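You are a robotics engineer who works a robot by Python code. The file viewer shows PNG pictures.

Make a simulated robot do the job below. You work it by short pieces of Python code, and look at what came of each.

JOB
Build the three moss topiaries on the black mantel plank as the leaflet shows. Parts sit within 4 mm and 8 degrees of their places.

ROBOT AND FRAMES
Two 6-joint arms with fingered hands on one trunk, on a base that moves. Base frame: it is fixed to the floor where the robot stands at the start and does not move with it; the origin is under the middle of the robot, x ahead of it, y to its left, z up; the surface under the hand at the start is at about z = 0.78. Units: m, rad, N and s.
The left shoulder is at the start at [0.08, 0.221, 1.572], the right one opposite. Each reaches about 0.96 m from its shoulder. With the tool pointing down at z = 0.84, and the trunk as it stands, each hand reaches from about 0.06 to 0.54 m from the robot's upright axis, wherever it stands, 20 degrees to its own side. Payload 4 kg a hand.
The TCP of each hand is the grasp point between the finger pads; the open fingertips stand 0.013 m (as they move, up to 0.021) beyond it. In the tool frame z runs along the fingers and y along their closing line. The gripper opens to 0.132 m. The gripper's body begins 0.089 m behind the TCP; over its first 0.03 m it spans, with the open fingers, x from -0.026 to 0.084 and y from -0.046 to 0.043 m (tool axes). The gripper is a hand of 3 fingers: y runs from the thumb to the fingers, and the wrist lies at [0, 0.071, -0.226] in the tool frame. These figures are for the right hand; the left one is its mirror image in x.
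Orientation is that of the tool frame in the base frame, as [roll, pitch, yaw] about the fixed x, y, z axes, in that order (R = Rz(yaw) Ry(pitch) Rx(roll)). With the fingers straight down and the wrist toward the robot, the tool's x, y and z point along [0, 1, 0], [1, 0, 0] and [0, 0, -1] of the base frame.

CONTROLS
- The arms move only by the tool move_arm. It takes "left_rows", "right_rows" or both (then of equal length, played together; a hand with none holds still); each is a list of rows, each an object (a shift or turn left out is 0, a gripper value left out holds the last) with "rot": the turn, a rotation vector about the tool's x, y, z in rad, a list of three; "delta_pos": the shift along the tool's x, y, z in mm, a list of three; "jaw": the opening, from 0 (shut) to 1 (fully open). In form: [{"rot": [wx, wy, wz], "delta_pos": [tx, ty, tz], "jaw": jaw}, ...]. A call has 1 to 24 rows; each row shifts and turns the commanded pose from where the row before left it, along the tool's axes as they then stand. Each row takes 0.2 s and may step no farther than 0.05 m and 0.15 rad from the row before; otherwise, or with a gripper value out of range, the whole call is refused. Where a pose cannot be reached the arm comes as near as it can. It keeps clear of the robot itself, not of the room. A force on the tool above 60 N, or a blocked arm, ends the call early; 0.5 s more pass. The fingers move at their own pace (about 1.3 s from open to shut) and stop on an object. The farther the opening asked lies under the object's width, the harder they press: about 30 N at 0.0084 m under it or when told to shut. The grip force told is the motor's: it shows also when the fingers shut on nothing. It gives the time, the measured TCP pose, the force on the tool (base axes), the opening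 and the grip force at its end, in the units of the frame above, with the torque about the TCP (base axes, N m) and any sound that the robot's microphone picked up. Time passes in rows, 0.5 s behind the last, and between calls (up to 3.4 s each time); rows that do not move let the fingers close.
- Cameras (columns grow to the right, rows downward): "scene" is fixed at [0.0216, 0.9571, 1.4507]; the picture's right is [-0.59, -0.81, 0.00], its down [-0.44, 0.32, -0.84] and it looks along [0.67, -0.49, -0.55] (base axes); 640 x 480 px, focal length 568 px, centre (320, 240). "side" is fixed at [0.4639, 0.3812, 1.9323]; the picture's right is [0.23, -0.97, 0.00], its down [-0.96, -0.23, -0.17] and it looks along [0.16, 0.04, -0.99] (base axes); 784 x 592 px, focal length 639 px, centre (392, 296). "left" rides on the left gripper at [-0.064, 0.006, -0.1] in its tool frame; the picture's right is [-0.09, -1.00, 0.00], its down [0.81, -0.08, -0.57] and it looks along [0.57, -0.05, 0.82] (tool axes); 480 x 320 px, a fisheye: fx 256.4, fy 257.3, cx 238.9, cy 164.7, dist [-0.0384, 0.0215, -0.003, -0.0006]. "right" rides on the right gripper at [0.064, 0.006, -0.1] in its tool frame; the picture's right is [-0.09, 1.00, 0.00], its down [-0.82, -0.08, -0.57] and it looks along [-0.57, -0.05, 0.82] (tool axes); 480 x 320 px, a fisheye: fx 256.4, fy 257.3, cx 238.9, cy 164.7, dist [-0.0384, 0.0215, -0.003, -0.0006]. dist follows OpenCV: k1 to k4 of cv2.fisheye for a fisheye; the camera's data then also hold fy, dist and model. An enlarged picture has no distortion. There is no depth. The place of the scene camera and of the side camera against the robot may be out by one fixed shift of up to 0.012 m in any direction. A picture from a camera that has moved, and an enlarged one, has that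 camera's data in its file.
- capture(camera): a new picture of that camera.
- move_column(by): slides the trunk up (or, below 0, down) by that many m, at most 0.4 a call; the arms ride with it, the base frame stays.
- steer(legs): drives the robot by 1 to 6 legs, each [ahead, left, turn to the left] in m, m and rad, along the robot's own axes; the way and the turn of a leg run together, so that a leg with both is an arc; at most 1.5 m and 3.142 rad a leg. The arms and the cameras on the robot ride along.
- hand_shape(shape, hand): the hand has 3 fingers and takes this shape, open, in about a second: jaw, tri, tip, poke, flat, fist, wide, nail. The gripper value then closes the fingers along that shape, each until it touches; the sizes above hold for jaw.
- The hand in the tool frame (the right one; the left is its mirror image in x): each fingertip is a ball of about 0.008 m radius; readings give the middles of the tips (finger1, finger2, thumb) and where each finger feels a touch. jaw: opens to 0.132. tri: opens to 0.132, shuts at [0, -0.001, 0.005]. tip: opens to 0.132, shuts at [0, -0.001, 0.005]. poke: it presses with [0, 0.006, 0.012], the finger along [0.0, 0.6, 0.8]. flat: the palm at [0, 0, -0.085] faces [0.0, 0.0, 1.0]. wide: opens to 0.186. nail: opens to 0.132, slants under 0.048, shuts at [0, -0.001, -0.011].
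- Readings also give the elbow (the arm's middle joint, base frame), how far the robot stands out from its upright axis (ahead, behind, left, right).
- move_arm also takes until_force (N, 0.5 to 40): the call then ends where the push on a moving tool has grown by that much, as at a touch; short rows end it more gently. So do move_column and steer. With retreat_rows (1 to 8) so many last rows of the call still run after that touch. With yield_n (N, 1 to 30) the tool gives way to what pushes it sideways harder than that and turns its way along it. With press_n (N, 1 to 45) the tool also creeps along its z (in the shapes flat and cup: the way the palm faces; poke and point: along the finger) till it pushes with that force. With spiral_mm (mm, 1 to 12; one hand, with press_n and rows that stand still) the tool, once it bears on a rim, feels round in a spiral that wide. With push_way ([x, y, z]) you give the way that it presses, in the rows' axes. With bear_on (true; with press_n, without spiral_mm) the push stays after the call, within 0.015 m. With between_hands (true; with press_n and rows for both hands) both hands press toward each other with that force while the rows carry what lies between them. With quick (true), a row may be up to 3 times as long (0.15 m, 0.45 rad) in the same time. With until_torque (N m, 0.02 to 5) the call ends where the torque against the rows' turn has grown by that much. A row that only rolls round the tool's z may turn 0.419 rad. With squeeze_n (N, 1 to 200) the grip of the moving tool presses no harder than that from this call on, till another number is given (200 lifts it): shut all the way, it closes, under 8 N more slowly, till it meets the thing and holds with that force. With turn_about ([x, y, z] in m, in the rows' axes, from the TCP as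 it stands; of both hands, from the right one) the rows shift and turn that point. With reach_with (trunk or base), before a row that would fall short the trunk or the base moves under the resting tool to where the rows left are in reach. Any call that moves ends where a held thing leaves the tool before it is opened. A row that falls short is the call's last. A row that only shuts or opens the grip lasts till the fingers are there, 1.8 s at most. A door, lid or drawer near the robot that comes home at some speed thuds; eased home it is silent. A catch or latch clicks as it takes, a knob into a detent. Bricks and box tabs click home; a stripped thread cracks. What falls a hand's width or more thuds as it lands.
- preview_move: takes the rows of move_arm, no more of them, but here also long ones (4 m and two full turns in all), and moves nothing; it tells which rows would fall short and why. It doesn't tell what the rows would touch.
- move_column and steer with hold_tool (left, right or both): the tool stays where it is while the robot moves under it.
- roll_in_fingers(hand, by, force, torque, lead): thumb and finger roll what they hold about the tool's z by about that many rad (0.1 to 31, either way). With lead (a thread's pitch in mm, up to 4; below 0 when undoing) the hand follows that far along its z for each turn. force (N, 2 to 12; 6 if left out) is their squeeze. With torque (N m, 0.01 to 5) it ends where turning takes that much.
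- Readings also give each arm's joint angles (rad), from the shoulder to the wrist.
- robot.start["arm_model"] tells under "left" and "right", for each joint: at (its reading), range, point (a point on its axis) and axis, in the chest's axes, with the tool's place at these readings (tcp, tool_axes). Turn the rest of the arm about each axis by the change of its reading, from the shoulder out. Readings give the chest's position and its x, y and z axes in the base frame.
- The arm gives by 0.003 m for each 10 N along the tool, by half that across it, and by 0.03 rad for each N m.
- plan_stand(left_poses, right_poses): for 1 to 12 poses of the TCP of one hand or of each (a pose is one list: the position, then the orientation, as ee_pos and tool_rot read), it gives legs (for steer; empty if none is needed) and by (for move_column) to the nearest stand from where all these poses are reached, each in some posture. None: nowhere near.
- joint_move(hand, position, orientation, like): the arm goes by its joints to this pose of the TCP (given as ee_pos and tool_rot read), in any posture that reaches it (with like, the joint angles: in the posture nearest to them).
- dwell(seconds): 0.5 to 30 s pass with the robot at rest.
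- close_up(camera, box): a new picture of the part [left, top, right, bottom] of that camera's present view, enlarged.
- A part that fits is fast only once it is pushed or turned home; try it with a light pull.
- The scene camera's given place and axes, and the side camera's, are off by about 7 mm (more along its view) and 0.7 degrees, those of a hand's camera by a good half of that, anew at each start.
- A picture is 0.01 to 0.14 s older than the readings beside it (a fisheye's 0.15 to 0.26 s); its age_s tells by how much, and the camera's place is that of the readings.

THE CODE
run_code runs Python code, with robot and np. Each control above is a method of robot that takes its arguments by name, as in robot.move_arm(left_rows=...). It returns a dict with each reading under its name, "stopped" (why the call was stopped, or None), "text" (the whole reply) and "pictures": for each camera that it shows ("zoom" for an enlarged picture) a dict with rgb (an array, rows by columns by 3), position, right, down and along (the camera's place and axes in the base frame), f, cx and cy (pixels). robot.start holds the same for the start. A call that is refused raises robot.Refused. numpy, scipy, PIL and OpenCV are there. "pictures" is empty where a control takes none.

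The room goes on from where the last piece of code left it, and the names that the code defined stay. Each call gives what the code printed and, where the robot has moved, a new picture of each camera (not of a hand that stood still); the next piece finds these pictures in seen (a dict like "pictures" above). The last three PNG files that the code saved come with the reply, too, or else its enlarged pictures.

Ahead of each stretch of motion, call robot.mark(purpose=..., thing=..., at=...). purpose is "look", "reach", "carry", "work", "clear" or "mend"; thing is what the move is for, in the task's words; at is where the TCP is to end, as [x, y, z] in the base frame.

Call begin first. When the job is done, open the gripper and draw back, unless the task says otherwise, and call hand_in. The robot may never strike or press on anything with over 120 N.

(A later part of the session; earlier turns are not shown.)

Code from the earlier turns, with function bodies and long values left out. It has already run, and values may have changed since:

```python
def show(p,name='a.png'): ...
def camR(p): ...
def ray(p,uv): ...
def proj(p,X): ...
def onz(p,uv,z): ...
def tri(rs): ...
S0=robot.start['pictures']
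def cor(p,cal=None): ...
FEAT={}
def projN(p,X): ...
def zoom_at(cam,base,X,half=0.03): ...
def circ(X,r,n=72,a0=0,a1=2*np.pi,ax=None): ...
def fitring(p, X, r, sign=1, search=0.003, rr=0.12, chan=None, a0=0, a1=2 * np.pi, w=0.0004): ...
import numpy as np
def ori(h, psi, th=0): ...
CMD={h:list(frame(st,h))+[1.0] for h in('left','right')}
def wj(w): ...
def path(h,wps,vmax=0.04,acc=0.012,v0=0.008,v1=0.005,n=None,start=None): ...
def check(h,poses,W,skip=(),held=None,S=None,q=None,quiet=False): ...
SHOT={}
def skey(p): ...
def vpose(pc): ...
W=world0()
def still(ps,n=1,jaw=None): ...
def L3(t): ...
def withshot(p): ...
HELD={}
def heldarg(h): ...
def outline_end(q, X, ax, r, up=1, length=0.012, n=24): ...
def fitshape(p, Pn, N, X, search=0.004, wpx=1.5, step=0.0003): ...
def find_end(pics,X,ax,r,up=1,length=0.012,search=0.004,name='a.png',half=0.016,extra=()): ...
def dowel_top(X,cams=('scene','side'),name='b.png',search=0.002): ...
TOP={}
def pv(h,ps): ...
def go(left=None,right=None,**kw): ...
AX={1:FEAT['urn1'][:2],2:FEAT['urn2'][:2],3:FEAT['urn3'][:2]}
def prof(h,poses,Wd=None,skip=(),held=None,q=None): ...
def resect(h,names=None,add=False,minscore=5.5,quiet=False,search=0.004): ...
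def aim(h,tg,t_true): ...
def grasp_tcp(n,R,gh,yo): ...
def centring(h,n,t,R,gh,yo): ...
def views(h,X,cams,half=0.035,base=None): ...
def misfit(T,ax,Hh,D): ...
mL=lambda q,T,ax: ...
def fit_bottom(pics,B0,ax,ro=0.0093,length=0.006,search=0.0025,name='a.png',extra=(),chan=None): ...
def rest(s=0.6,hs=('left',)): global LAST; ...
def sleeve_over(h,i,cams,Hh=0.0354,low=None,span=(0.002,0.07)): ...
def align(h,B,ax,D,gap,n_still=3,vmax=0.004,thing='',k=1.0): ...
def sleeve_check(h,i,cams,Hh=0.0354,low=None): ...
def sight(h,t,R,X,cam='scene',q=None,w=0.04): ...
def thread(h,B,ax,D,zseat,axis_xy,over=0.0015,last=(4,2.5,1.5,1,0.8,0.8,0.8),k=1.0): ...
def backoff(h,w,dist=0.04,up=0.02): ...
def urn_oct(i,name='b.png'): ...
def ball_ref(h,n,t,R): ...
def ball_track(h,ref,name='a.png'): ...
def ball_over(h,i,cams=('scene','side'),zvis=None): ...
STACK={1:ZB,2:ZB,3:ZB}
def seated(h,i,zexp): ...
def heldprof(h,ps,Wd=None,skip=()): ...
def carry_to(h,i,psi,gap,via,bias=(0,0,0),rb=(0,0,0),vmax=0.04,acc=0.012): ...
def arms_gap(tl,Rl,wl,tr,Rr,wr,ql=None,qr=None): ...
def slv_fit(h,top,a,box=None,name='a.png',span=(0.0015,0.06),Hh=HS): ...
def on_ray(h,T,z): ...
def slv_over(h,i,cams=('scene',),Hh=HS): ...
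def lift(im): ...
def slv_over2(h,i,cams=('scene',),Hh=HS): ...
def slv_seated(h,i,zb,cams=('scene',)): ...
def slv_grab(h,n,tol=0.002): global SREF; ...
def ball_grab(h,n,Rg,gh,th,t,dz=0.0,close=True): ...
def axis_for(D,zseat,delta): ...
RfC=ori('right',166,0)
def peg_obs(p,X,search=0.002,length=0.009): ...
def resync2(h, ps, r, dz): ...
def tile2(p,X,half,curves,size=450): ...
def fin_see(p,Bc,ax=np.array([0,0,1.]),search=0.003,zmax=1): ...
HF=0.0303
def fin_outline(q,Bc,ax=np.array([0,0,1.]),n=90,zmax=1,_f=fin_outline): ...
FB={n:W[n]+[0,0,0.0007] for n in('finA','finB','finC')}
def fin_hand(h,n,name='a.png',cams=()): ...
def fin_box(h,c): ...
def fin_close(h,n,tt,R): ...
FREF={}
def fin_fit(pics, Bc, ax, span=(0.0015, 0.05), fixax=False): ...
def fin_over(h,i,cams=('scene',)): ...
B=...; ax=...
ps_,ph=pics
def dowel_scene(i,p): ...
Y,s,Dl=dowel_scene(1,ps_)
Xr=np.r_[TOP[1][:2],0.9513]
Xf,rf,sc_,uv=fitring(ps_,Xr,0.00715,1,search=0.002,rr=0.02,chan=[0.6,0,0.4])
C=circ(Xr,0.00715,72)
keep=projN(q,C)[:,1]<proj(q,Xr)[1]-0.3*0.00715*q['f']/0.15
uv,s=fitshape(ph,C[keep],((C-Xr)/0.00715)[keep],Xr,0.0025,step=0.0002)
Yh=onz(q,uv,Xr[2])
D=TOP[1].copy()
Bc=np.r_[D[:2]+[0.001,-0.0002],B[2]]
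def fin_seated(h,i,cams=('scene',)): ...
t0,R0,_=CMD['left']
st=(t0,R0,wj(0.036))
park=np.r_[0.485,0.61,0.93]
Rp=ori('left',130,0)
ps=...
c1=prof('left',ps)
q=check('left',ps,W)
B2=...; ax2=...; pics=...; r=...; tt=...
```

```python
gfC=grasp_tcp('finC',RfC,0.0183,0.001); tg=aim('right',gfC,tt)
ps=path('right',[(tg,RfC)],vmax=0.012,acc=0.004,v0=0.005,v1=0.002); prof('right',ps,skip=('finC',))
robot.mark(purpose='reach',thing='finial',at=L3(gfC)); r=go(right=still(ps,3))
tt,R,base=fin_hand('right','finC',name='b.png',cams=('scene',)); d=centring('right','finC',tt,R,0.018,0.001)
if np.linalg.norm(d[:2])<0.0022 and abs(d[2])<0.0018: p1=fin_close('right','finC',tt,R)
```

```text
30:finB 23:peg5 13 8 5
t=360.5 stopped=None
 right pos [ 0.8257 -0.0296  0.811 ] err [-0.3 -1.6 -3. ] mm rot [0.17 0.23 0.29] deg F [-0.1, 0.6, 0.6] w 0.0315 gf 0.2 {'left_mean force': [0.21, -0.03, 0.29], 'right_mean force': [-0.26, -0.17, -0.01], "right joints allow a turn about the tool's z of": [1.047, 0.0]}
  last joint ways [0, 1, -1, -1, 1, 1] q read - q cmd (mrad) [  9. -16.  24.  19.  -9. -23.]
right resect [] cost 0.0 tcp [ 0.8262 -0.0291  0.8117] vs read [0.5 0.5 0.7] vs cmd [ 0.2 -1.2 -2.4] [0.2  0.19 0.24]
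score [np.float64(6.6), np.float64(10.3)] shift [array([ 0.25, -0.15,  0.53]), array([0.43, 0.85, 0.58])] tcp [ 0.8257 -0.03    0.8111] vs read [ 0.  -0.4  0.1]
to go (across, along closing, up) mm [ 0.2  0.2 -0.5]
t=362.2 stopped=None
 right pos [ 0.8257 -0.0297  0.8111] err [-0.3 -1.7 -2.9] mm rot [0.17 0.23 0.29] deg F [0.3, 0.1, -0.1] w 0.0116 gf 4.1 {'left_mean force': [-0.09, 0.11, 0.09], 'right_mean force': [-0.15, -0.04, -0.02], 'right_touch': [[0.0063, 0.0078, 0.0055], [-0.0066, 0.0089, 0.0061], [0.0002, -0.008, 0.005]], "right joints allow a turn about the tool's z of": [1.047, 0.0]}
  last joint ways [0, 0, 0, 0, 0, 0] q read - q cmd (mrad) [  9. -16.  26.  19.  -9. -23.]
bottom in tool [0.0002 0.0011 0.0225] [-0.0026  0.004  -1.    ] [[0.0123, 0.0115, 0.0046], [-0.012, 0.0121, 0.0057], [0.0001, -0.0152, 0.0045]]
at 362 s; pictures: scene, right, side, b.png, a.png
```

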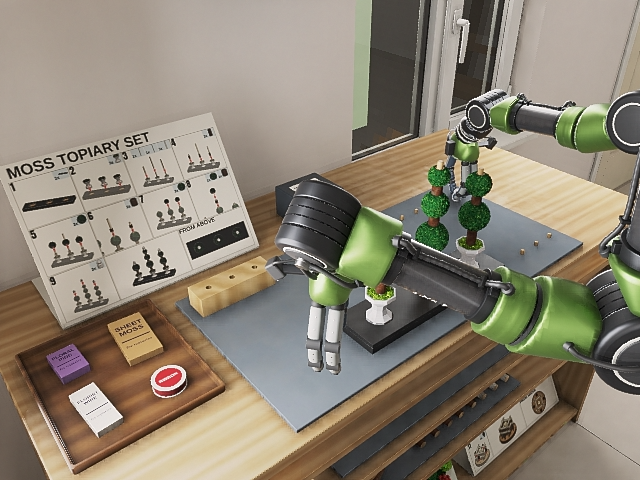

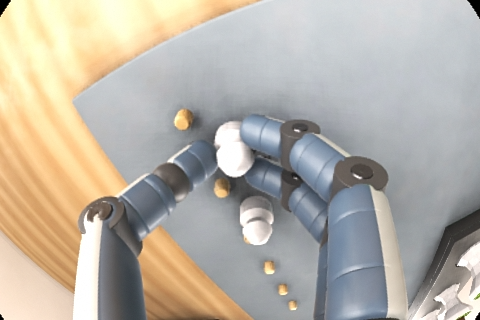

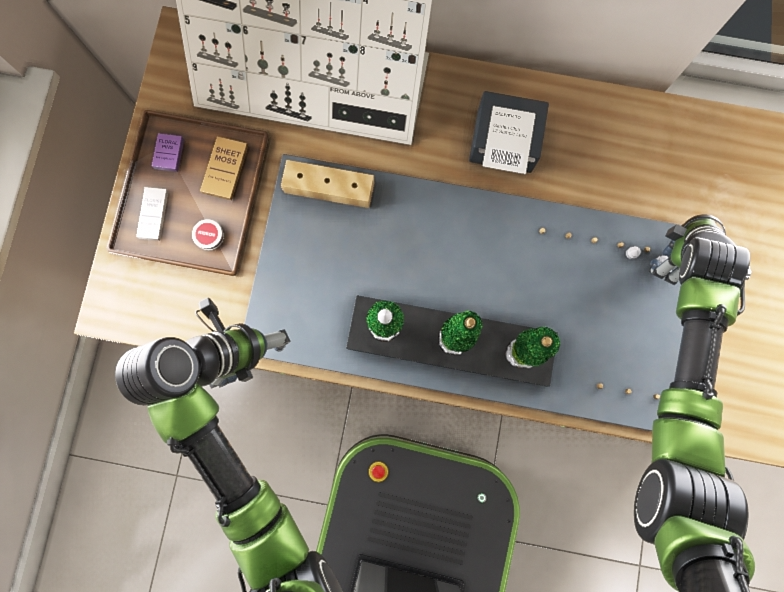

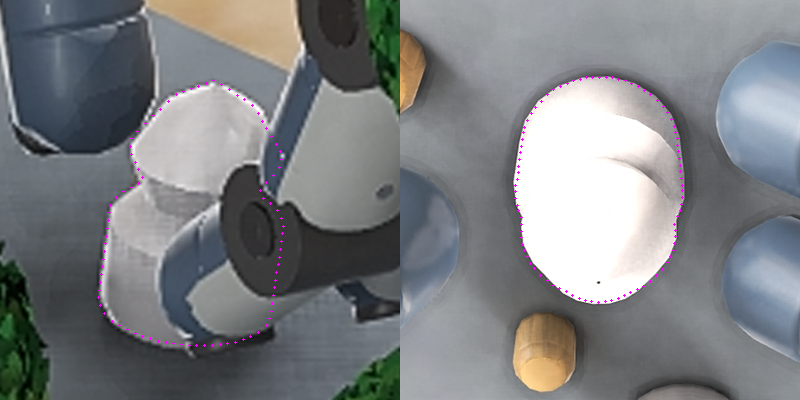

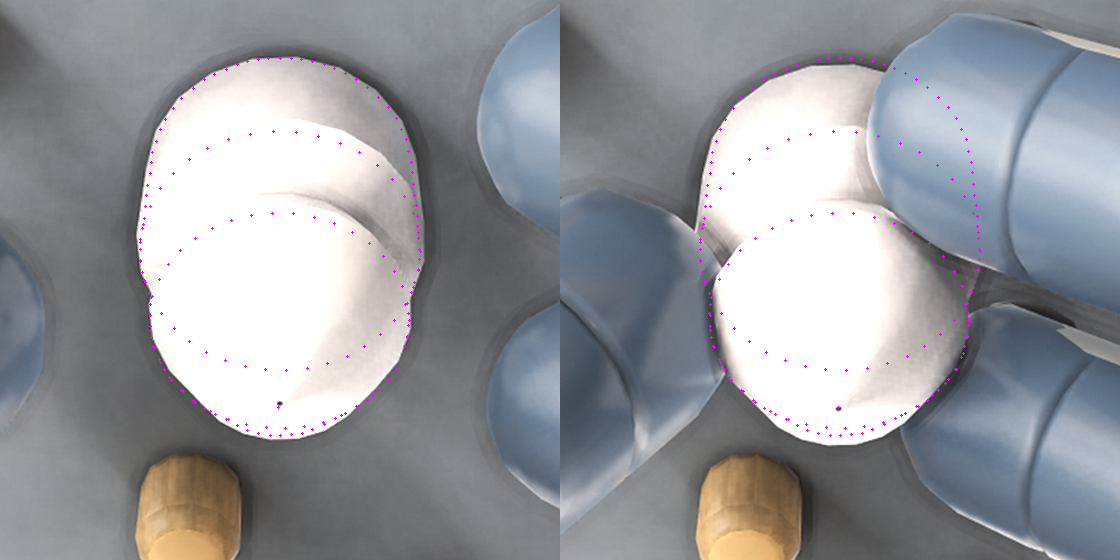

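```python
HELD['right']['top']=HELD['right']['top']+[-0.0003,0,-0.0002]
t0,R0,_=CMD['right']
ps,t1,R1=carry_to('right',2,163,0.008,[(t0+[-0.005,0.005,0.12],R0,0.07),(np.r_[0.70,0.19,1.115],ori('right',164,0),0.08),(lambda t:t+[0,0,0.02],'end',0.02)],bias=(0,1.0,1.0),rb=(-0.1,-0.3,0))
print(len(ps)); c1=prof('right',ps,held=heldarg('right')); c2=heldprof('right',ps); q=check('right',ps,W,held=heldarg('right'),skip=('finC',))
print(arms_gap(*CMD['left'][:2],0.07,t1,R1,0.02,qr=q))
if c1.min()>0.005 and c2.min()>0.003 and pv('right',ps+[(t1-[0,0,0.022],R1,0.0)]):
    robot.mark(purpose='carry',thing='finial',at=L3(t1)); r=go(right=still(ps,4))
    ax,B,D,pics=fin_over('right',2)
```

```text
18
15:peg5 29:finB 56 88 117 142 140:dM 131:medB 118 109 103 95:dM 89:small 61:dL 38 36 28 20
held 15:mat 33:finB 54 82 109 135 163 160:medB 136 119 109 102:dM 97 70:small 41:dL 27 16 8
right n=18 ikerr 0.0000 margin 0.07(J6@15) dq 0.13 clear 18mm dL@17 held 9mm dL@17 q [-0.77  0.38  0.    1.99 -0.64 -1.91 -2.44]
(np.float64(0.17571898254653434), np.float64(4.2324631909250933e-08), np.float64(2.1133199682020145e-08))
t=367.2 stopped=None
 right pos [0.5993 0.3085 1.1005] err [ 1.7  1.5 -0.5] mm rot [ 0.02  0.54 -0.09] deg F [-0.5, -0.6, -0.7] w 0.0112 gf 3.7 {'left_mean force': [-0.09, -0.03, 0.2], 'right_mean force': [-0.15, 0.04, -0.16], 'right_touch': [[0.0064, 0.0081, 0.0064], [-0.0082, 0.0074, 0.0053], [-0.0013, -0.0078, 0.0054]], "right joints allow a turn about the tool's z of": [0.175, -0.698]}
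  last joint ways [-1, -1, -1, -1, 1, 1] q read - q cmd (mrad) [ 2. -7. 11.  3. -7. -1.]
right resect [] cost 0.0 tcp [0.5997 0.3086 1.1002] vs read [ 0.4  0.1 -0.3] vs cmd [ 2.1  1.6 -0.8] [ 0.17  0.41 -0.02]
fit [ 0.7   0.57 -1.17 -1.95 -1.41] [3.7 6.5] alt -0.0 [ 0.7  0.6 -1.2 -1.9 -1.4]
in tool [-0.0014  0.0014 -0.0068] [-0.0316  0.0424 -0.9986]
bottom minus dowel top mm [3.11 2.74 7.01] tilt [-1.51  2.16]
end [0.5994 0.3089 1.0771] miss [0.54 0.54] score [np.float64(7.7), np.float64(5.9)]
direct [2.93 2.35 7.01]
 shaft scene 0.2 0.08 [ 0.76  0.66 -0.  ] 8.1
 shaft right -1.32 -2.05 [-0.93  0.38  0.  ] 6.4
at 367 s; pictures: scene, right, side, a.png
```

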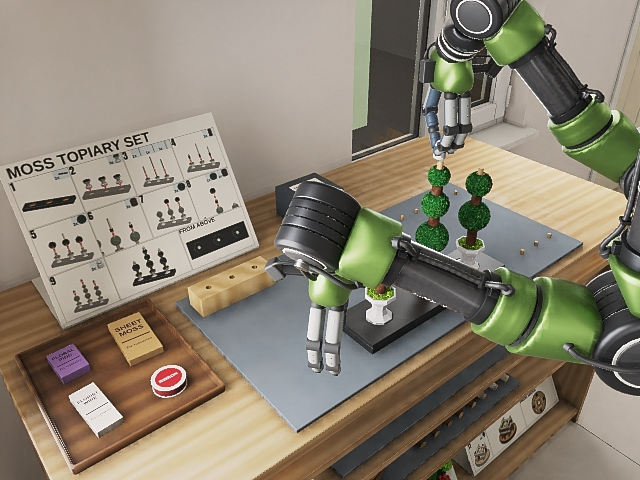

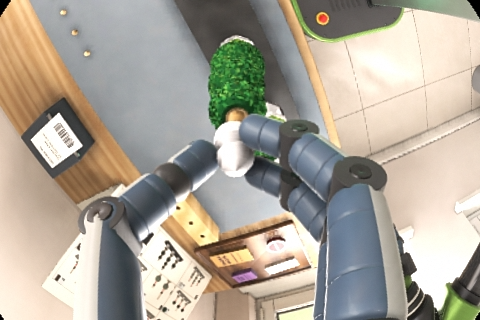

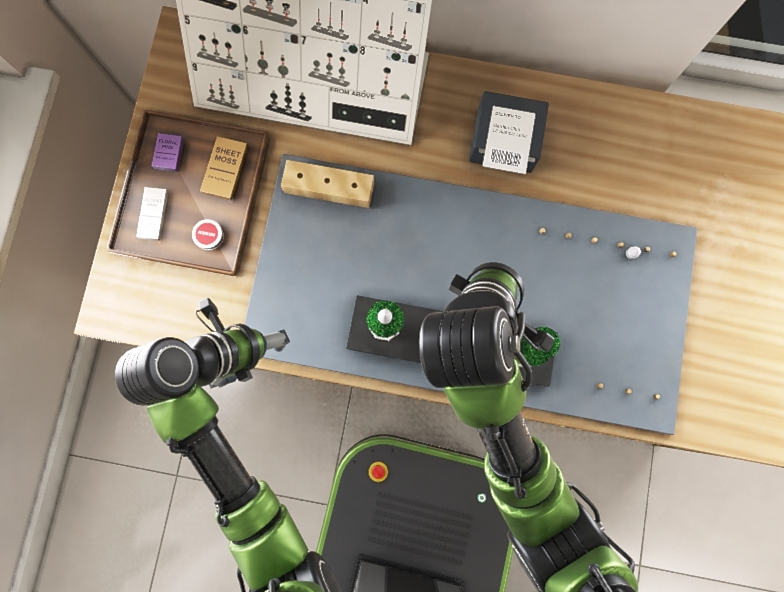

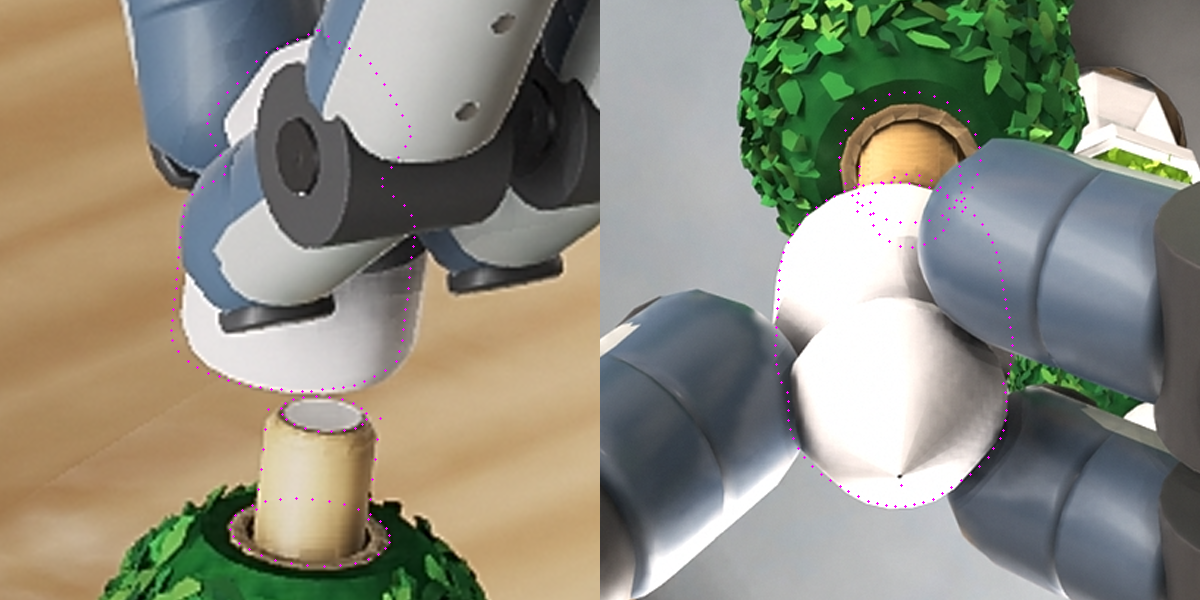

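```python
RING={2:np.array([0.5962,0.3069,1.0579])}
def fin_over2(h,i):
    base,t,R=resect(h,quiet=True); g=HELD[h]; Xr=RING[i]; D=TOP[i].copy()
    ph=withshot(zoom_at(h,base,Xr,0.02)); q=cor(ph); C=circ(Xr,0.00715,72); U=projN(q,C); u0=proj(q,Xr); keep=U[:,1]<u0[1]-0.45*(u0[1]-U[:,1].min())
    uv,s=fitshape(ph,C[keep],((C-Xr)/0.00715)[keep],Xr,0.002,step=0.0002); o,dv=ray(q,uv); dl=Xr-(o+dv*((Xr-o)@dv)); print('rim tie mm',np.round(dl*1000,2),'score %.1f'%s)
    if s>6: SHOT[skey(base)]=SHOT[skey(base)]+np.r_[camR(base)@dl,0,0,0]
    t,R=vpose(base); ax=R@g['ax']; Bc=t+R@g['top']-ax*HF
    pics=views(h,Bc+[0,0,0.003],('scene',h),0.03,base)
    B3,rs=find_end(pics,Bc+ax*0.0002,ax,0.0102,length=0.005,search=0.002,name=None); B3=B3-ax*0.0002; print('direct',np.round((B3-D)*1000,2))
    B2,ax2=fin_fit(pics,B3,ax,span=(0.0006,0.04)); g['top'],g['ax']=R.T@(B2+ax2*HF-t),R.T@ax2; print('in tool',g['top'],g['ax']); misfit(B2+ax2*HF,ax2,HF,D)
    Y,s,Dl=dowel_scene(i,pics[0]); print('scene dowel vs known',np.round((Y-D)*1000,2),'%.1f'%s)
    show(np.hstack([tile2(p,Bc+[0,0,0.002],0.026,[fin_outline(cor(p),B2,ax2)[0][::2],(B2+ax2*HF)[None],outline_end(cor(p),B3,ax,0.0102,1,0.005)[0][::2],circ(D,0.0038,20),circ(Xr,0.00715,30)],640) for p in pics]),'a.png')
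    return ax2,(B2+B3)/2,D
HELD['right']['top']=FREF['right']['b']+FREF['right']['a']*HF+[-0.0003,0,-0.0002]; HELD['right']['ax']=FREF['right']['a']
ax,B,D=fin_over2('right',2)
```

```text
rim tie mm [-0.63 -0.64 -0.39] score 10.8
end [0.599  0.3088 1.0766] miss [0.21 0.21] score [np.float64(7.4), np.float64(6.4)]
direct [2.57 2.28 6.6 ]
fit [-0.4   0.12  0.39 -1.49 -1.71] [5.3 6.7] alt -0.0 [-0.4  0.1  0.4 -1.5 -1.7]
in tool [-0.0011  0.0014 -0.0072] [-0.021   0.0454 -0.9987]
bottom minus dowel top mm [2.58 2.04 7.  ] tilt [-1.85  1.63]
scene dowel vs known [ 0.46 -0.34  0.  ] 7.1
at 367 s; pictures: a.png
```

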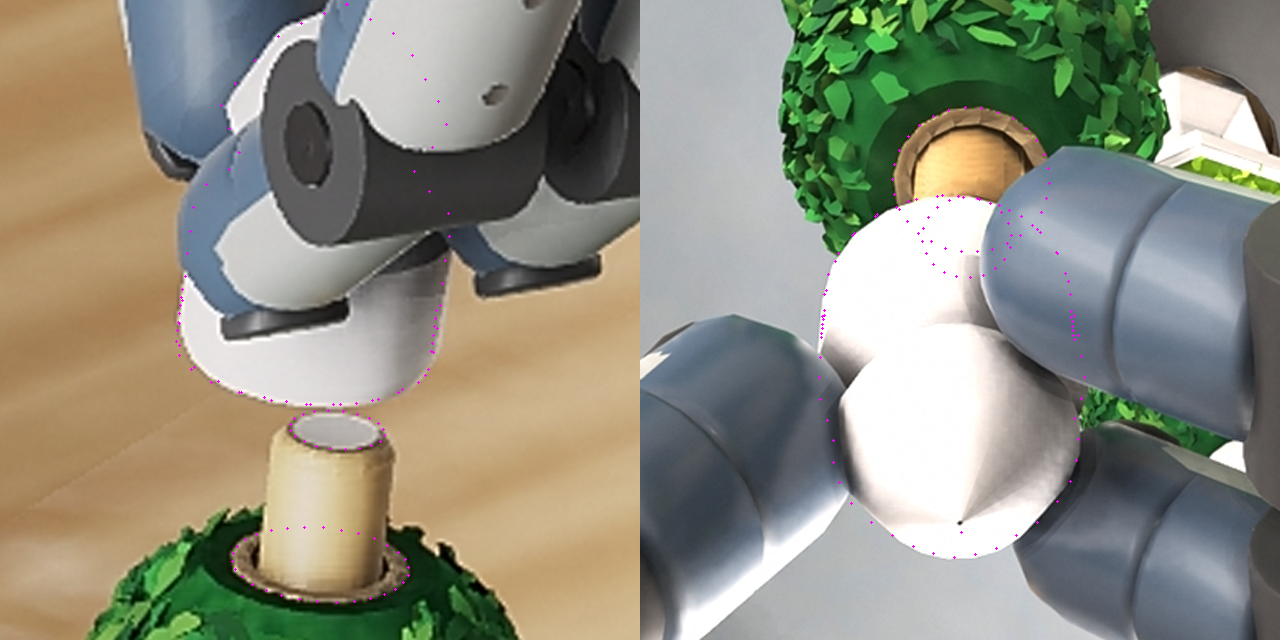

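```python
r=align('right',B,ax,D,0.003,thing='finial',k=0)
ax,B,D=fin_over2('right',2)
```

```text
t=368.5 stopped=None
 right pos [0.5968 0.3045 1.0972] err [ 1.8 -0.3 -0. ] mm rot [-0.04  0.56 -0.09] deg F [0.2, -1.2, -0.7] w 0.0112 gf 3.7 {'left_mean force': [0.13, 0.04, 0.22], 'right_mean force': [0.15, 0.28, -0.29], 'right_touch': [[0.0063, 0.0084, 0.0064], [-0.0086, 0.0074, 0.0057], [-0.0011, -0.0083, 0.0051]], "right joints allow a turn about the tool's z of": [0.175, -0.698]}
  last joint ways [0, -1, 1, 0, 1, 0] q read - q cmd (mrad) [  2.   2.  11.   1. -11.  -5.]
rim tie mm [-0.05  0.1   0.04] score 8.2
end [0.5974 0.3047 1.0747] miss [0.12 0.12] score [np.float64(7.5), np.float64(6.4)]
direct [ 0.95 -1.8   4.72]
fit [-0.16 -0.04  0.15  0.5   0.15] [5.3 7.1] alt -0.0 [-0.2 -0.   0.1  0.5  0.1]
in tool [-0.0005  0.0014 -0.0079] [-0.0124  0.0396 -0.9991]
bottom minus dowel top mm [ 0.75 -1.72  4.86] tilt [-1.64  1.2 ]
scene dowel vs known [-0.79  1.03  0.  ] 7.5
at 369 s; pictures: scene, right, side, a.png
```

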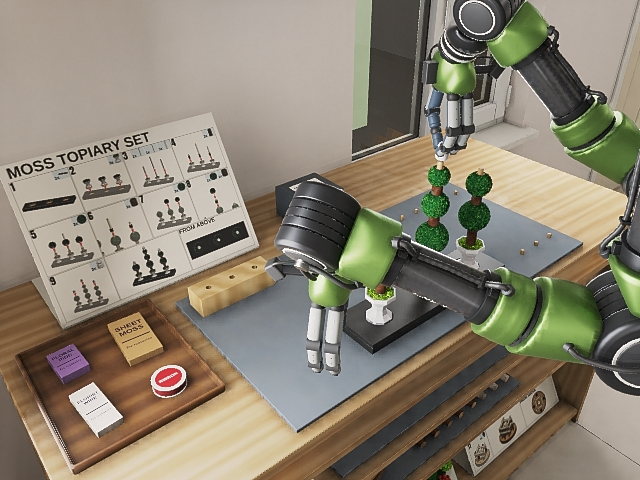

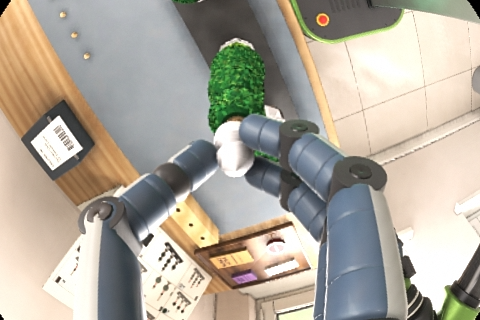

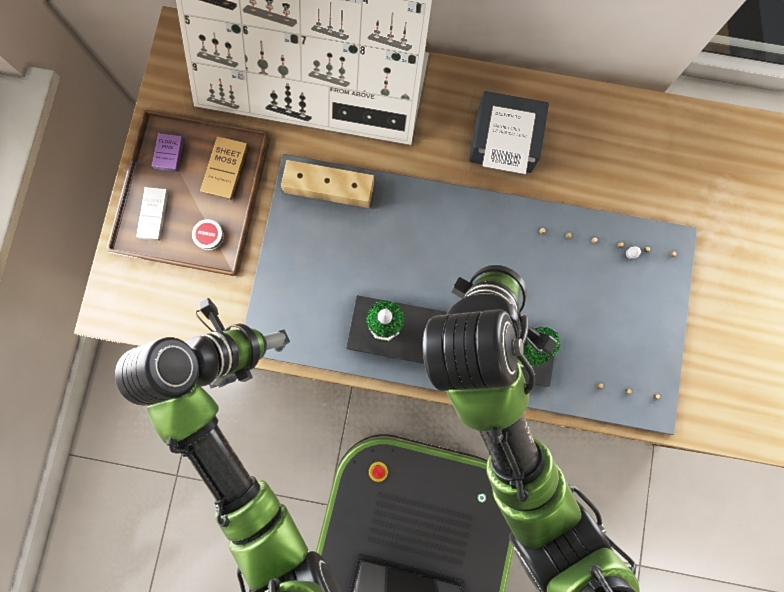

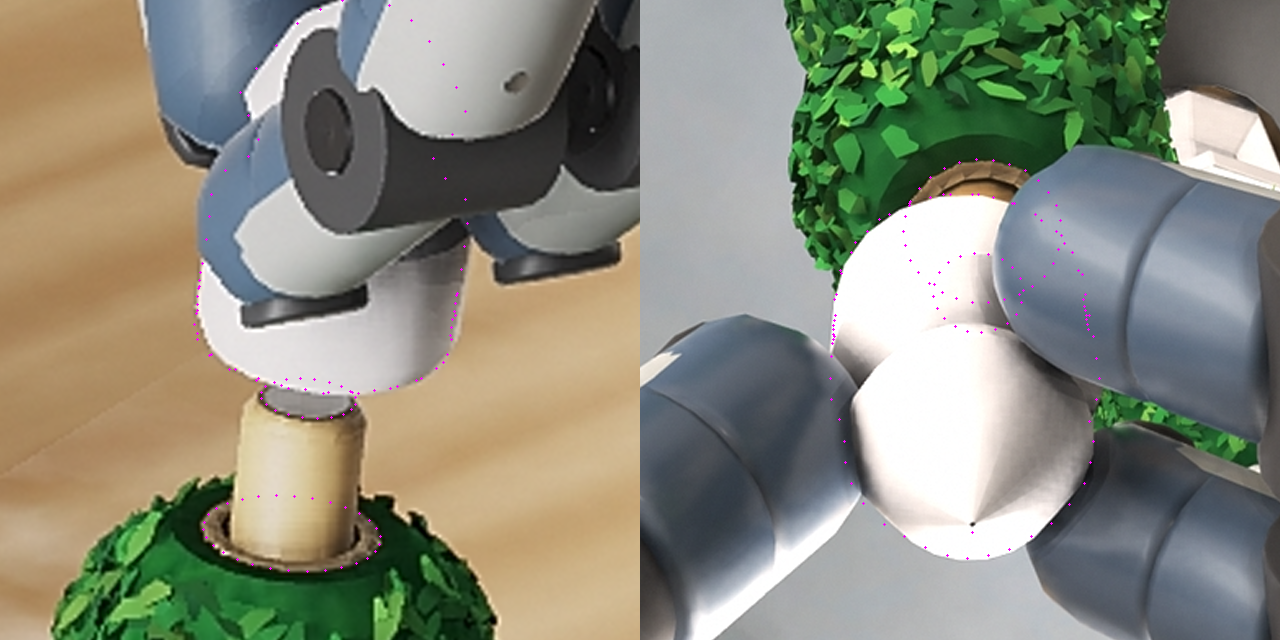

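```python
Bc=B+[0,0.0004,0]
ps=thread('right',Bc,ax,D,1.058,axis_for(D,1.058,(-0.2,0.6)),over=0.0012,k=0,last=(1.3,1.2,1,1,0.8,0.8))
print(len(ps),np.round(np.diff([CMD['right'][0][2]]+[p[0][2] for p in ps])*1000,1))
robot.mark(purpose='carry',thing='finial',at=L3(ps[-1][0])); r=go(right=ps,until_force=2); resync2('right',ps,r,0.0)
B2,ax2=fin_seated('right',2)
```

```text
13 [-1.6 -1.6 -1.3 -1.3 -1.5 -2.  -2.3 -1.3 -1.2 -1.  -1.  -0.8 -0.8]
t=371.7 stopped=stopped in row 13 (right hand): the force on the tool changed by as much as was asked; the commanded pose now lies on the row's line, as far along as the tool got
 right pos [0.5969 0.3057 1.0817] err [ 3.  -1.1  2.2] mm rot [ 0.02  0.54 -0.09] deg F [-0.2, -0.4, 0.5] w 0.0114 gf 4.2 {'right_touch': [[0.0058, 0.0084, 0.0057], [-0.008, 0.0067, 0.0058], [-0.001, -0.0076, 0.0055]], "right joints allow a turn about the tool's z of": [0.175, -0.698], 'stopped in row 13 (right hand)': "the force on the tool changed by as much as was asked; the commanded pose now lies on the row's line, as far along as the tool got"}
  last joint ways [-1, -1, -1, 1, 1, 1] q read - q cmd (mrad) [  4.   2.  13.   2. -15.  -9.]
right resect [] cost 0.0 tcp [0.5969 0.3061 1.0818] vs read [-0.   0.4  0.1] vs cmd [ 2.9 -0.6  0.1] [ 0.1   0.35 -0.01]
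fit [ 0.18  0.65 -0.76 -0.67  0.46] [4.4 7.7] alt -0.01 [ 0.2  0.7 -0.8 -0.8  0.6]
finial bottom [0.5967 0.3068 1.0587] tilt [-1.2  1.9] in tool [-0.0014  0.0013 -0.0072] over the ball mm 0.7 off hole [ 0.4 -1.1]
at 372 s; pictures: scene, right, side, a.png
```

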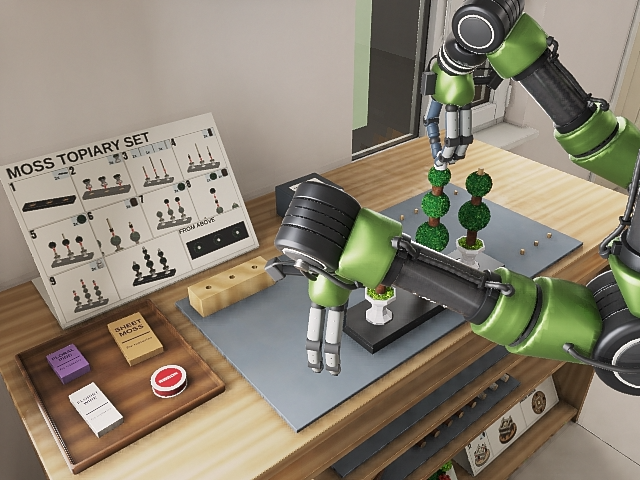

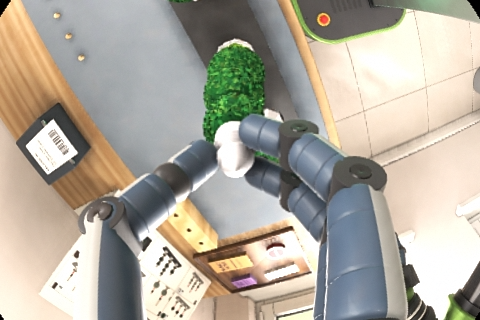

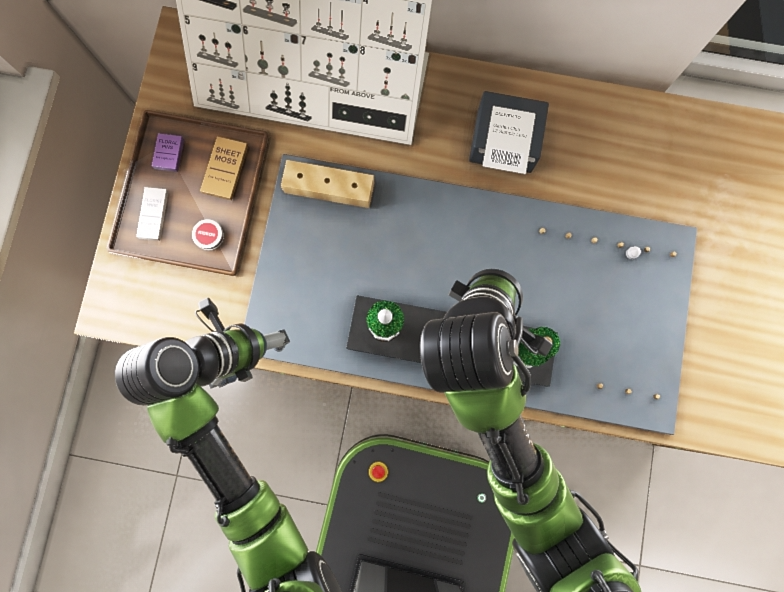

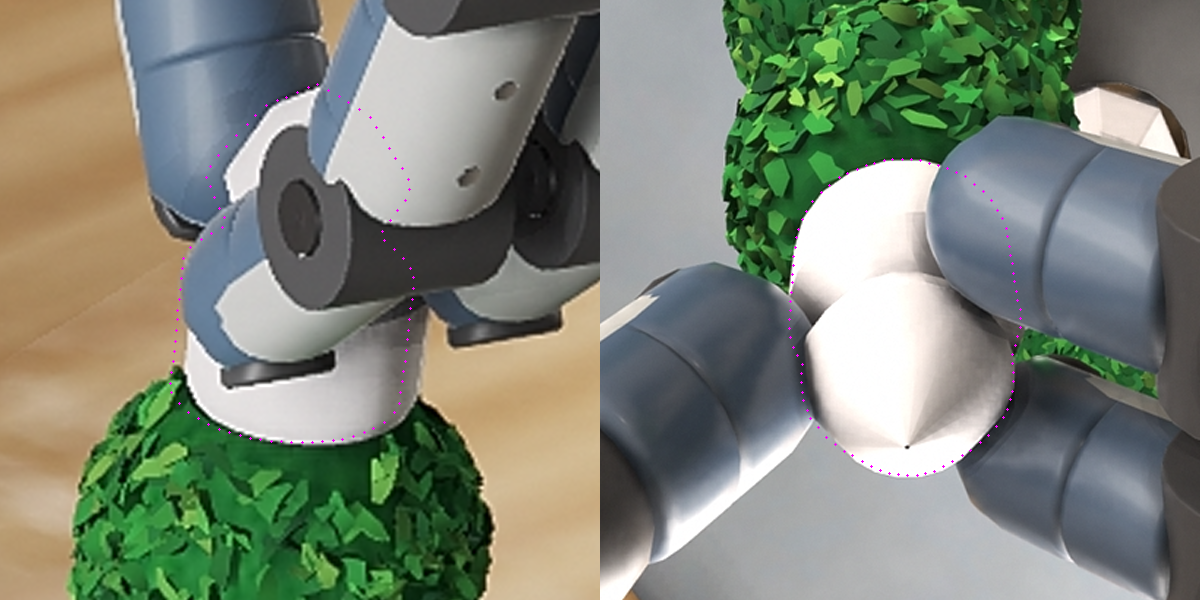

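```python
W['finC']=np.r_[AX[2],1.0585]
RfB=ori('right',165,0); gfB=grasp_tcp('finB',RfB,0.0183,0.001); hov=gfB+[0,0,0.04]
t0,R0,_=CMD['right']; st=(t0,R0,wj(0.036))
ps=[st]+path('right',[(t0+[0,0,0.048],R0,None,0.02),(np.r_[0.71,0.2,1.105],RfB,None,0.07),(hov+[-0.008,0.008,0.08],RfB,wj(0.031),0.06),(hov,RfB)],vmax=0.04,acc=0.012,start=st)
print(len(ps)); c1=prof('right',ps); q=check('right',ps,W); dn=[(gfB+[0,0,z],RfB,wj(0.031)) for z in(0.03,0.02,0.01,0)]; prof('right',dn,skip=('finB',),q=q)
if c1.min()>0.004 and pv('right',ps+dn):
    robot.mark(purpose='clear',thing='finial on the middle topiary',at=L3(t0)); r=go(right=ps[:1]); HELD.pop('right')
    robot.mark(purpose='reach',thing='finial',at=L3(hov)); r=go(right=still(ps[1:],3))
    tt,R,base=fin_hand('right','finB',name='b.png',cams=('side',)); d=centring('right','finB',tt,R,0.018,0.001)
    pics=views('right',np.r_[AX[2],1.07],('scene','side'),0.03); B2,ax2=fin_fit(pics,B2,np.array([0,0,1.])); print(B2,np.degrees(ax2[:2]),(B2-FEAT['hole2'])[:2]*1000)
    show(np.hstack([tile2(p,B2+[0,0,0.008],0.03,[fin_outline(cor(p),B2,ax2)[0]],450) for p in pics]),'a.png')
    TOP[3]=dowel_top(TOP[3],name=None,search=0.003); Xr=np.r_[TOP[3][:2],1.0113]; rs=[]
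    for cm in('scene','side'):
        pc=zoom_at(cm,S0[cm],Xr,0.02); Xf,rf,sc_,uv=fitring(pc,Xr,0.00715,1,search=0.002,rr=0.02,chan=[0.6,0,0.4]); rs.append(ray(cor(pc),uv)); print(cm,Xf,sc_)
    RING[3],e=tri(rs); print(RING[3],e)
```

```text
18
5:finC 5 19 23 24 52 80 91:dM 96:medB 103 113 122:dM 121 110:finB 79 51 31 22
right n=18 ikerr 0.0000 margin 0.06(J6@2) dq 0.12 clear 5mm finC@0  q [-0.04  0.48  0.    1.05 -0.25 -0.87 -2.75]
30:peg4 22 14 8
t=373.0 stopped=None
 right pos [0.5956 0.3068 1.0809] err [ 1.6  0.1 -0.8] mm rot [ 0.02  0.54 -0.09] deg F [0.3, 1.1, 0.3] w 0.0356 gf 0.1 {'left_mean force': [0.16, 0.14, 0.08], 'right_mean force': [-0.16, -0.11, 0.46], "right joints allow a turn about the tool's z of": [0.175, -0.698]}
  last joint ways [0, 0, 0, 0, 0, 0] q read - q cmd (mrad) [-0. -2.  8.  3. -8. -3.]
t=377.6 stopped=None
 right pos [0.8314 0.0198 0.8484] err [ 1.2 -3.4 -2.5] mm rot [-0.06  0.23  0.03] deg F [-0.7, -0.7, 0.8] w 0.0311 gf 0.0 {'left_mean force': [0.08, -0.2, 0.07], 'right_mean force': [0.22, -0.05, 0.07], "right joints allow a turn about the tool's z of": [1.222, -0.175]}
  last joint ways [1, 1, -1, -1, 1, 1] q read - q cmd (mrad) [  6. -10.  18.   4.  -5.  -9.]
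right resect [] cost 0.0 tcp [0.832  0.0201 0.8476] vs read [ 0.6  0.3 -0.8] vs cmd [ 1.8 -3.  -3.3] [-0.06  0.23  0.01]
score [np.float64(6.6), np.float64(11.7)] shift [array([ 0.18, -0.07,  0.08]), array([0.38, 0.59, 0.33])] tcp [0.8317 0.0195 0.8473] vs read [ 0.3 -0.3 -1.1]
to go (across, along closing, up) mm [ -3.1   2.2 -36.6]
fit [-1.14 -0.58  0.06  0.    0.71] [ 7.8 12. ] alt -0.0 [-1.1 -0.6  0.1  0.   0.7]
[0.5954 0.3062 1.0588] [ 0.8093 -0.0009] [-0.8724 -1.6662]
dowel top [0.6024 0.1904 1.022 ] miss [0.1 0.1]
scene [0.6016 0.1913 1.0113] 4.595937970514371
side [0.6025 0.1899 1.0113] 7.107795535504647
[0.6026 0.1897 1.0104] [np.float64(6.1027753779356814e-05), np.float64(6.1027753779252704e-05)]
at 378 s; pictures: scene, right, side, b.png, a.png
```

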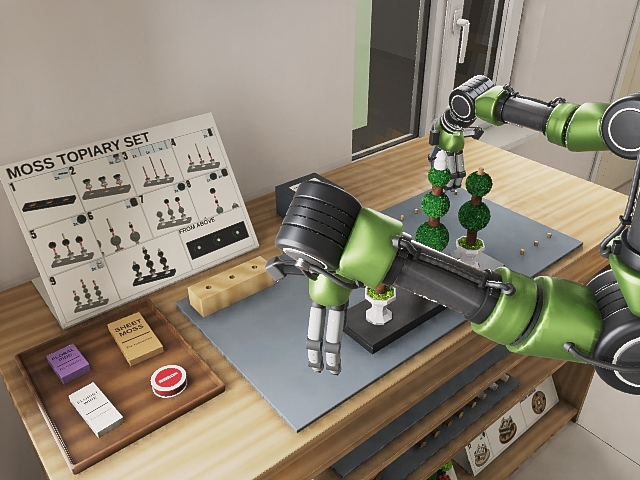

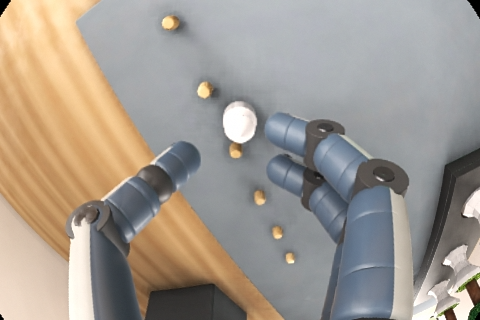

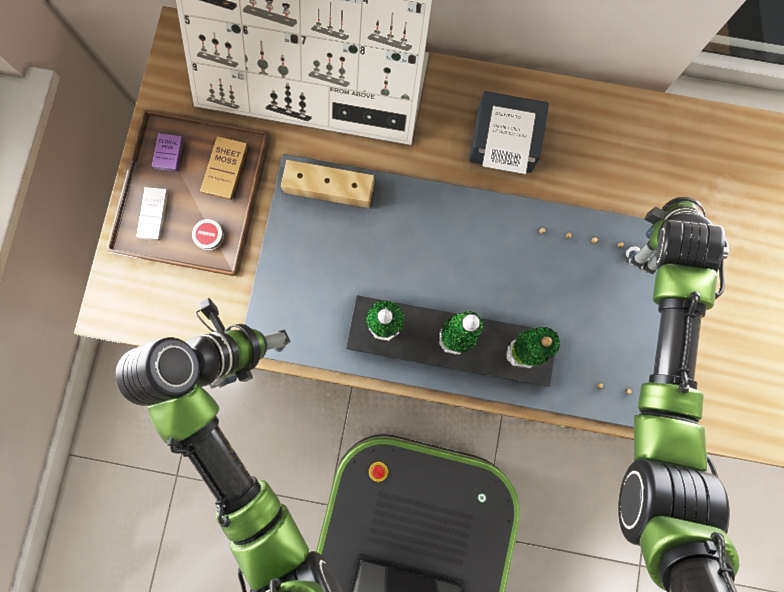

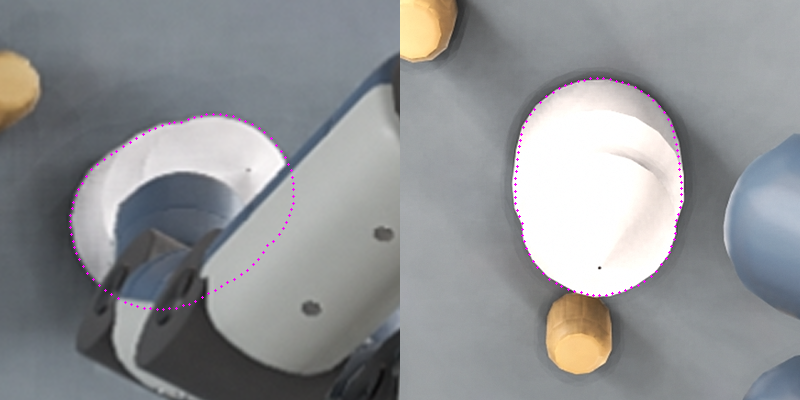

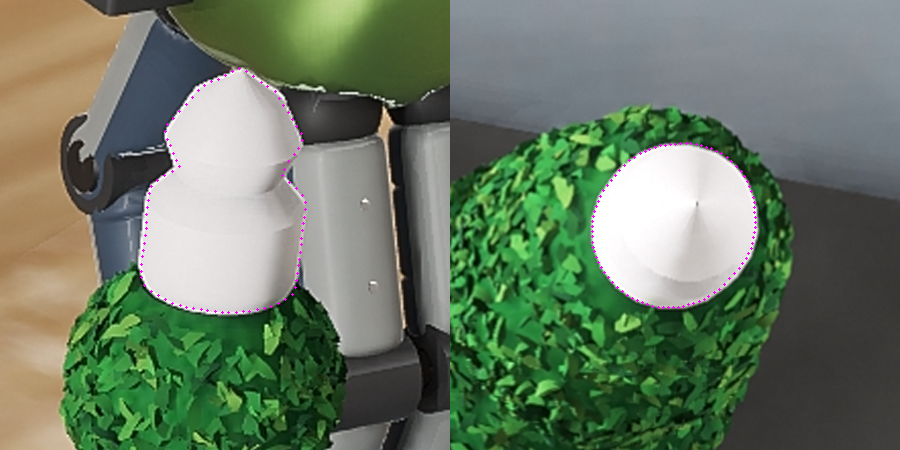

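```python
tg=aim('right',gfB,tt)
ps=path('right',[(tg+[0,0,0.012],RfB,None,0.01),(tg,RfB)],vmax=0.012,acc=0.004,v0=0.005,v1=0.002)
robot.mark(purpose='reach',thing='finial',at=L3(gfB)); r=go(right=still(ps,3))
tt,R,base=fin_hand('right','finB',name='b.png'); d=centring('right','finB',tt,R,0.018,0.001)
if np.linalg.norm(d[:2])<0.0022 and abs(d[2])<0.0018: p1=fin_close('right','finB',tt,R)
```

```text
t=379.3 stopped=None
 right pos [0.8298 0.0245 0.8114] err [ 1.  -2.3 -3.2] mm rot [-0.06  0.23  0.03] deg F [0.4, -0.4, 0.4] w 0.0311 gf 0.1 {'left_mean force': [-0.16, 0.0, 0.06], 'right_mean force': [-0.1, 0.13, 0.13], "right joints allow a turn about the tool's z of": [1.047, -0.175]}
  last joint ways [-1, 1, -1, -1, 1, 1] q read - q cmd (mrad) [ 6. -5.  9.  5. -1. -8.]
right resect [] cost 0.0 tcp [0.8301 0.0249 0.8118] vs read [0.3 0.4 0.4] vs cmd [ 1.3 -1.9 -2.8] [-0.08  0.15  0.03]
score [np.float64(9.7)] shift [array([0.76, 0.82, 0.64])] tcp [0.8293 0.0241 0.8111] vs read [-0.5 -0.4 -0.3]
to go (across, along closing, up) mm [ 0.6 -1.2 -0.5]
t=380.9 stopped=None
 right pos [0.8298 0.0245 0.8116] err [ 1.  -2.3 -3. ] mm rot [-0.06  0.23  0.03] deg F [0.4, 0.2, 0.3] w 0.0105 gf 3.0 {'left_mean force': [0.19, 0.0, -0.05], 'right_mean force': [-0.04, 0.05, 0.39], 'right_touch': [[0.0073, 0.0095, 0.0066], [-0.0062, 0.0089, 0.0062], [0.0012, -0.0071, 0.0048]], "right joints allow a turn about the tool's z of": [1.047, -0.175]}
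  last joint ways [0, 0, 0, 0, 0, 0] q read - q cmd (mrad) [ 6. -5.  9.  5. -1. -8.]
bottom in tool [ 0.0006 -0.0002  0.0225] [ 0.0021  0.0021 -1.    ] [[0.0121, 0.0146, 0.0053], [-0.012, 0.012, 0.0057], [0.0002, -0.0145, 0.004]]
at 381 s; pictures: scene, right, side, b.png, a.png
```

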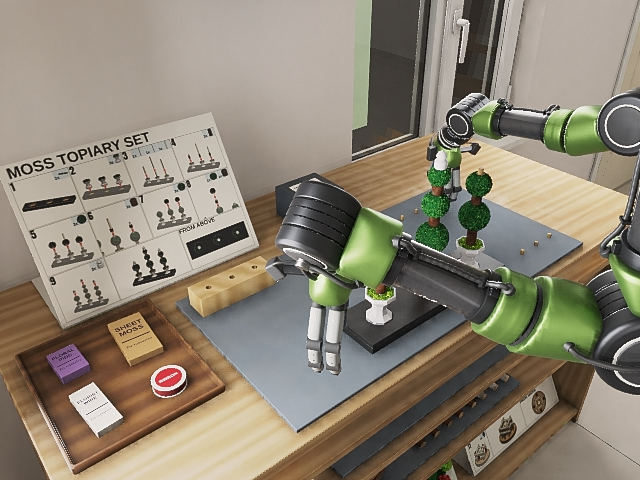

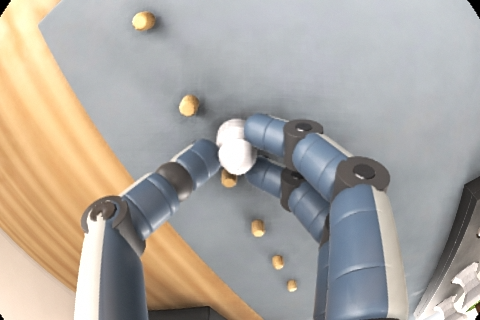

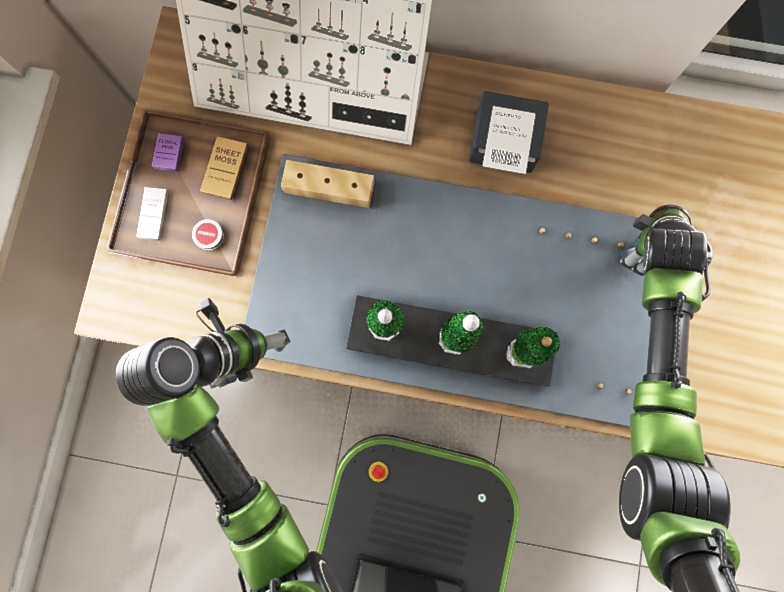

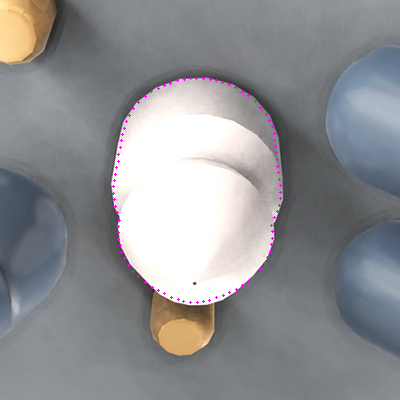

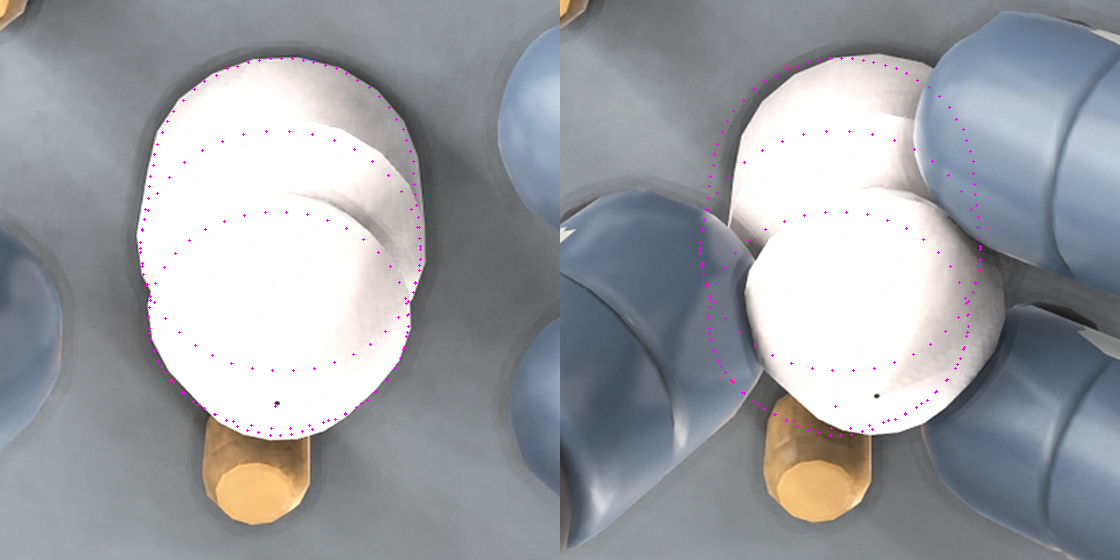

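```python
a=np.array([0.004,0.025,-1.]); HELD['right']['top']=HELD['right']['top']+[0.0004,0.0027,0]; HELD['right']['ax']=a/np.linalg.norm(a)
t0,R0,_=CMD['right']
ps,t1,R1=carry_to('right',3,160,0.008,[(t0+[-0.005,0.003,0.11],R0,0.07),(np.r_[0.68,0.135,1.07],ori('right',161,0),0.07),(lambda t:t+[0,0,0.02],'end',0.02)],bias=(-1.5,1.0,1.0),rb=(0,-0.35,0))
print(len(ps)); c1=prof('right',ps,held=heldarg('right')); c2=heldprof('right',ps); q=check('right',ps,W,held=heldarg('right'),skip=('finB',))
RING[3]=np.array([0.6025,0.1898,1.0108])
if c1.min()>0.005 and c2.min()>0.003 and pv('right',ps+[(t1-[0,0,0.022],R1,0.0)]):
    robot.mark(purpose='carry',thing='finial',at=L3(t1)); r=go(right=still(ps,4))
    ax,B,D=fin_over2('right',3)
```

```text
15
19:peg4 37 66:peg3 98 121:dM 124 117:medB 100 86 72 54:dM 38 36 27 20
held 13:peg3 29 58 91 122 153 156:medB 128 103 82 61 36:dM 26 16 8
right n=15 ikerr 0.0000 margin 0.17(J6@12) dq 0.13 clear 16mm peg3@0 held 9mm dM@14 q [-0.54  0.16  0.    2.15 -0.52 -1.8  -2.51]
t=384.8 stopped=None
 right pos [0.6047 0.1924 1.0514] err [ 1.2  0.8 -2. ] mm rot [-0.03  0.27 -0.01] deg F [0.4, -0.4, -0.7] w 0.0095 gf 3.7 {'left_mean force': [-0.05, -0.09, 0.33], 'right_mean force': [-0.22, 0.45, -0.08], 'right_touch': [[0.0085, 0.0081, 0.0067], [-0.006, 0.0075, 0.006], [0.0015, -0.0058, 0.0042]], "right joints allow a turn about the tool's z of": [0.349, -0.524]}
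  last joint ways [-1, -1, -1, -1, 1, 1] q read - q cmd (mrad) [ 2. -3.  7.  4. -2. -3.]
rim tie mm [-0.73 -0.62 -0.4 ] score 11.6
end [0.6023 0.1917 1.0296] miss [0.08 0.08] score [np.float64(5.7), np.float64(6.7)]
direct [-0.13  1.25  7.39]
fit [-0.11  0.07  0.27 -0.12 -0.06] [3.8 7. ] alt -0.0 [-0.1  0.1  0.3 -0.1 -0.1]
in tool [ 0.0009  0.0022 -0.0082] [ 0.0021  0.027  -0.9996]
bottom minus dowel top mm [-0.23  1.29  7.66] tilt [-0.31  0.06]
scene dowel vs known [0.11 0.05 0.  ] 8.7
at 385 s; pictures: scene, right, side, a.png
```

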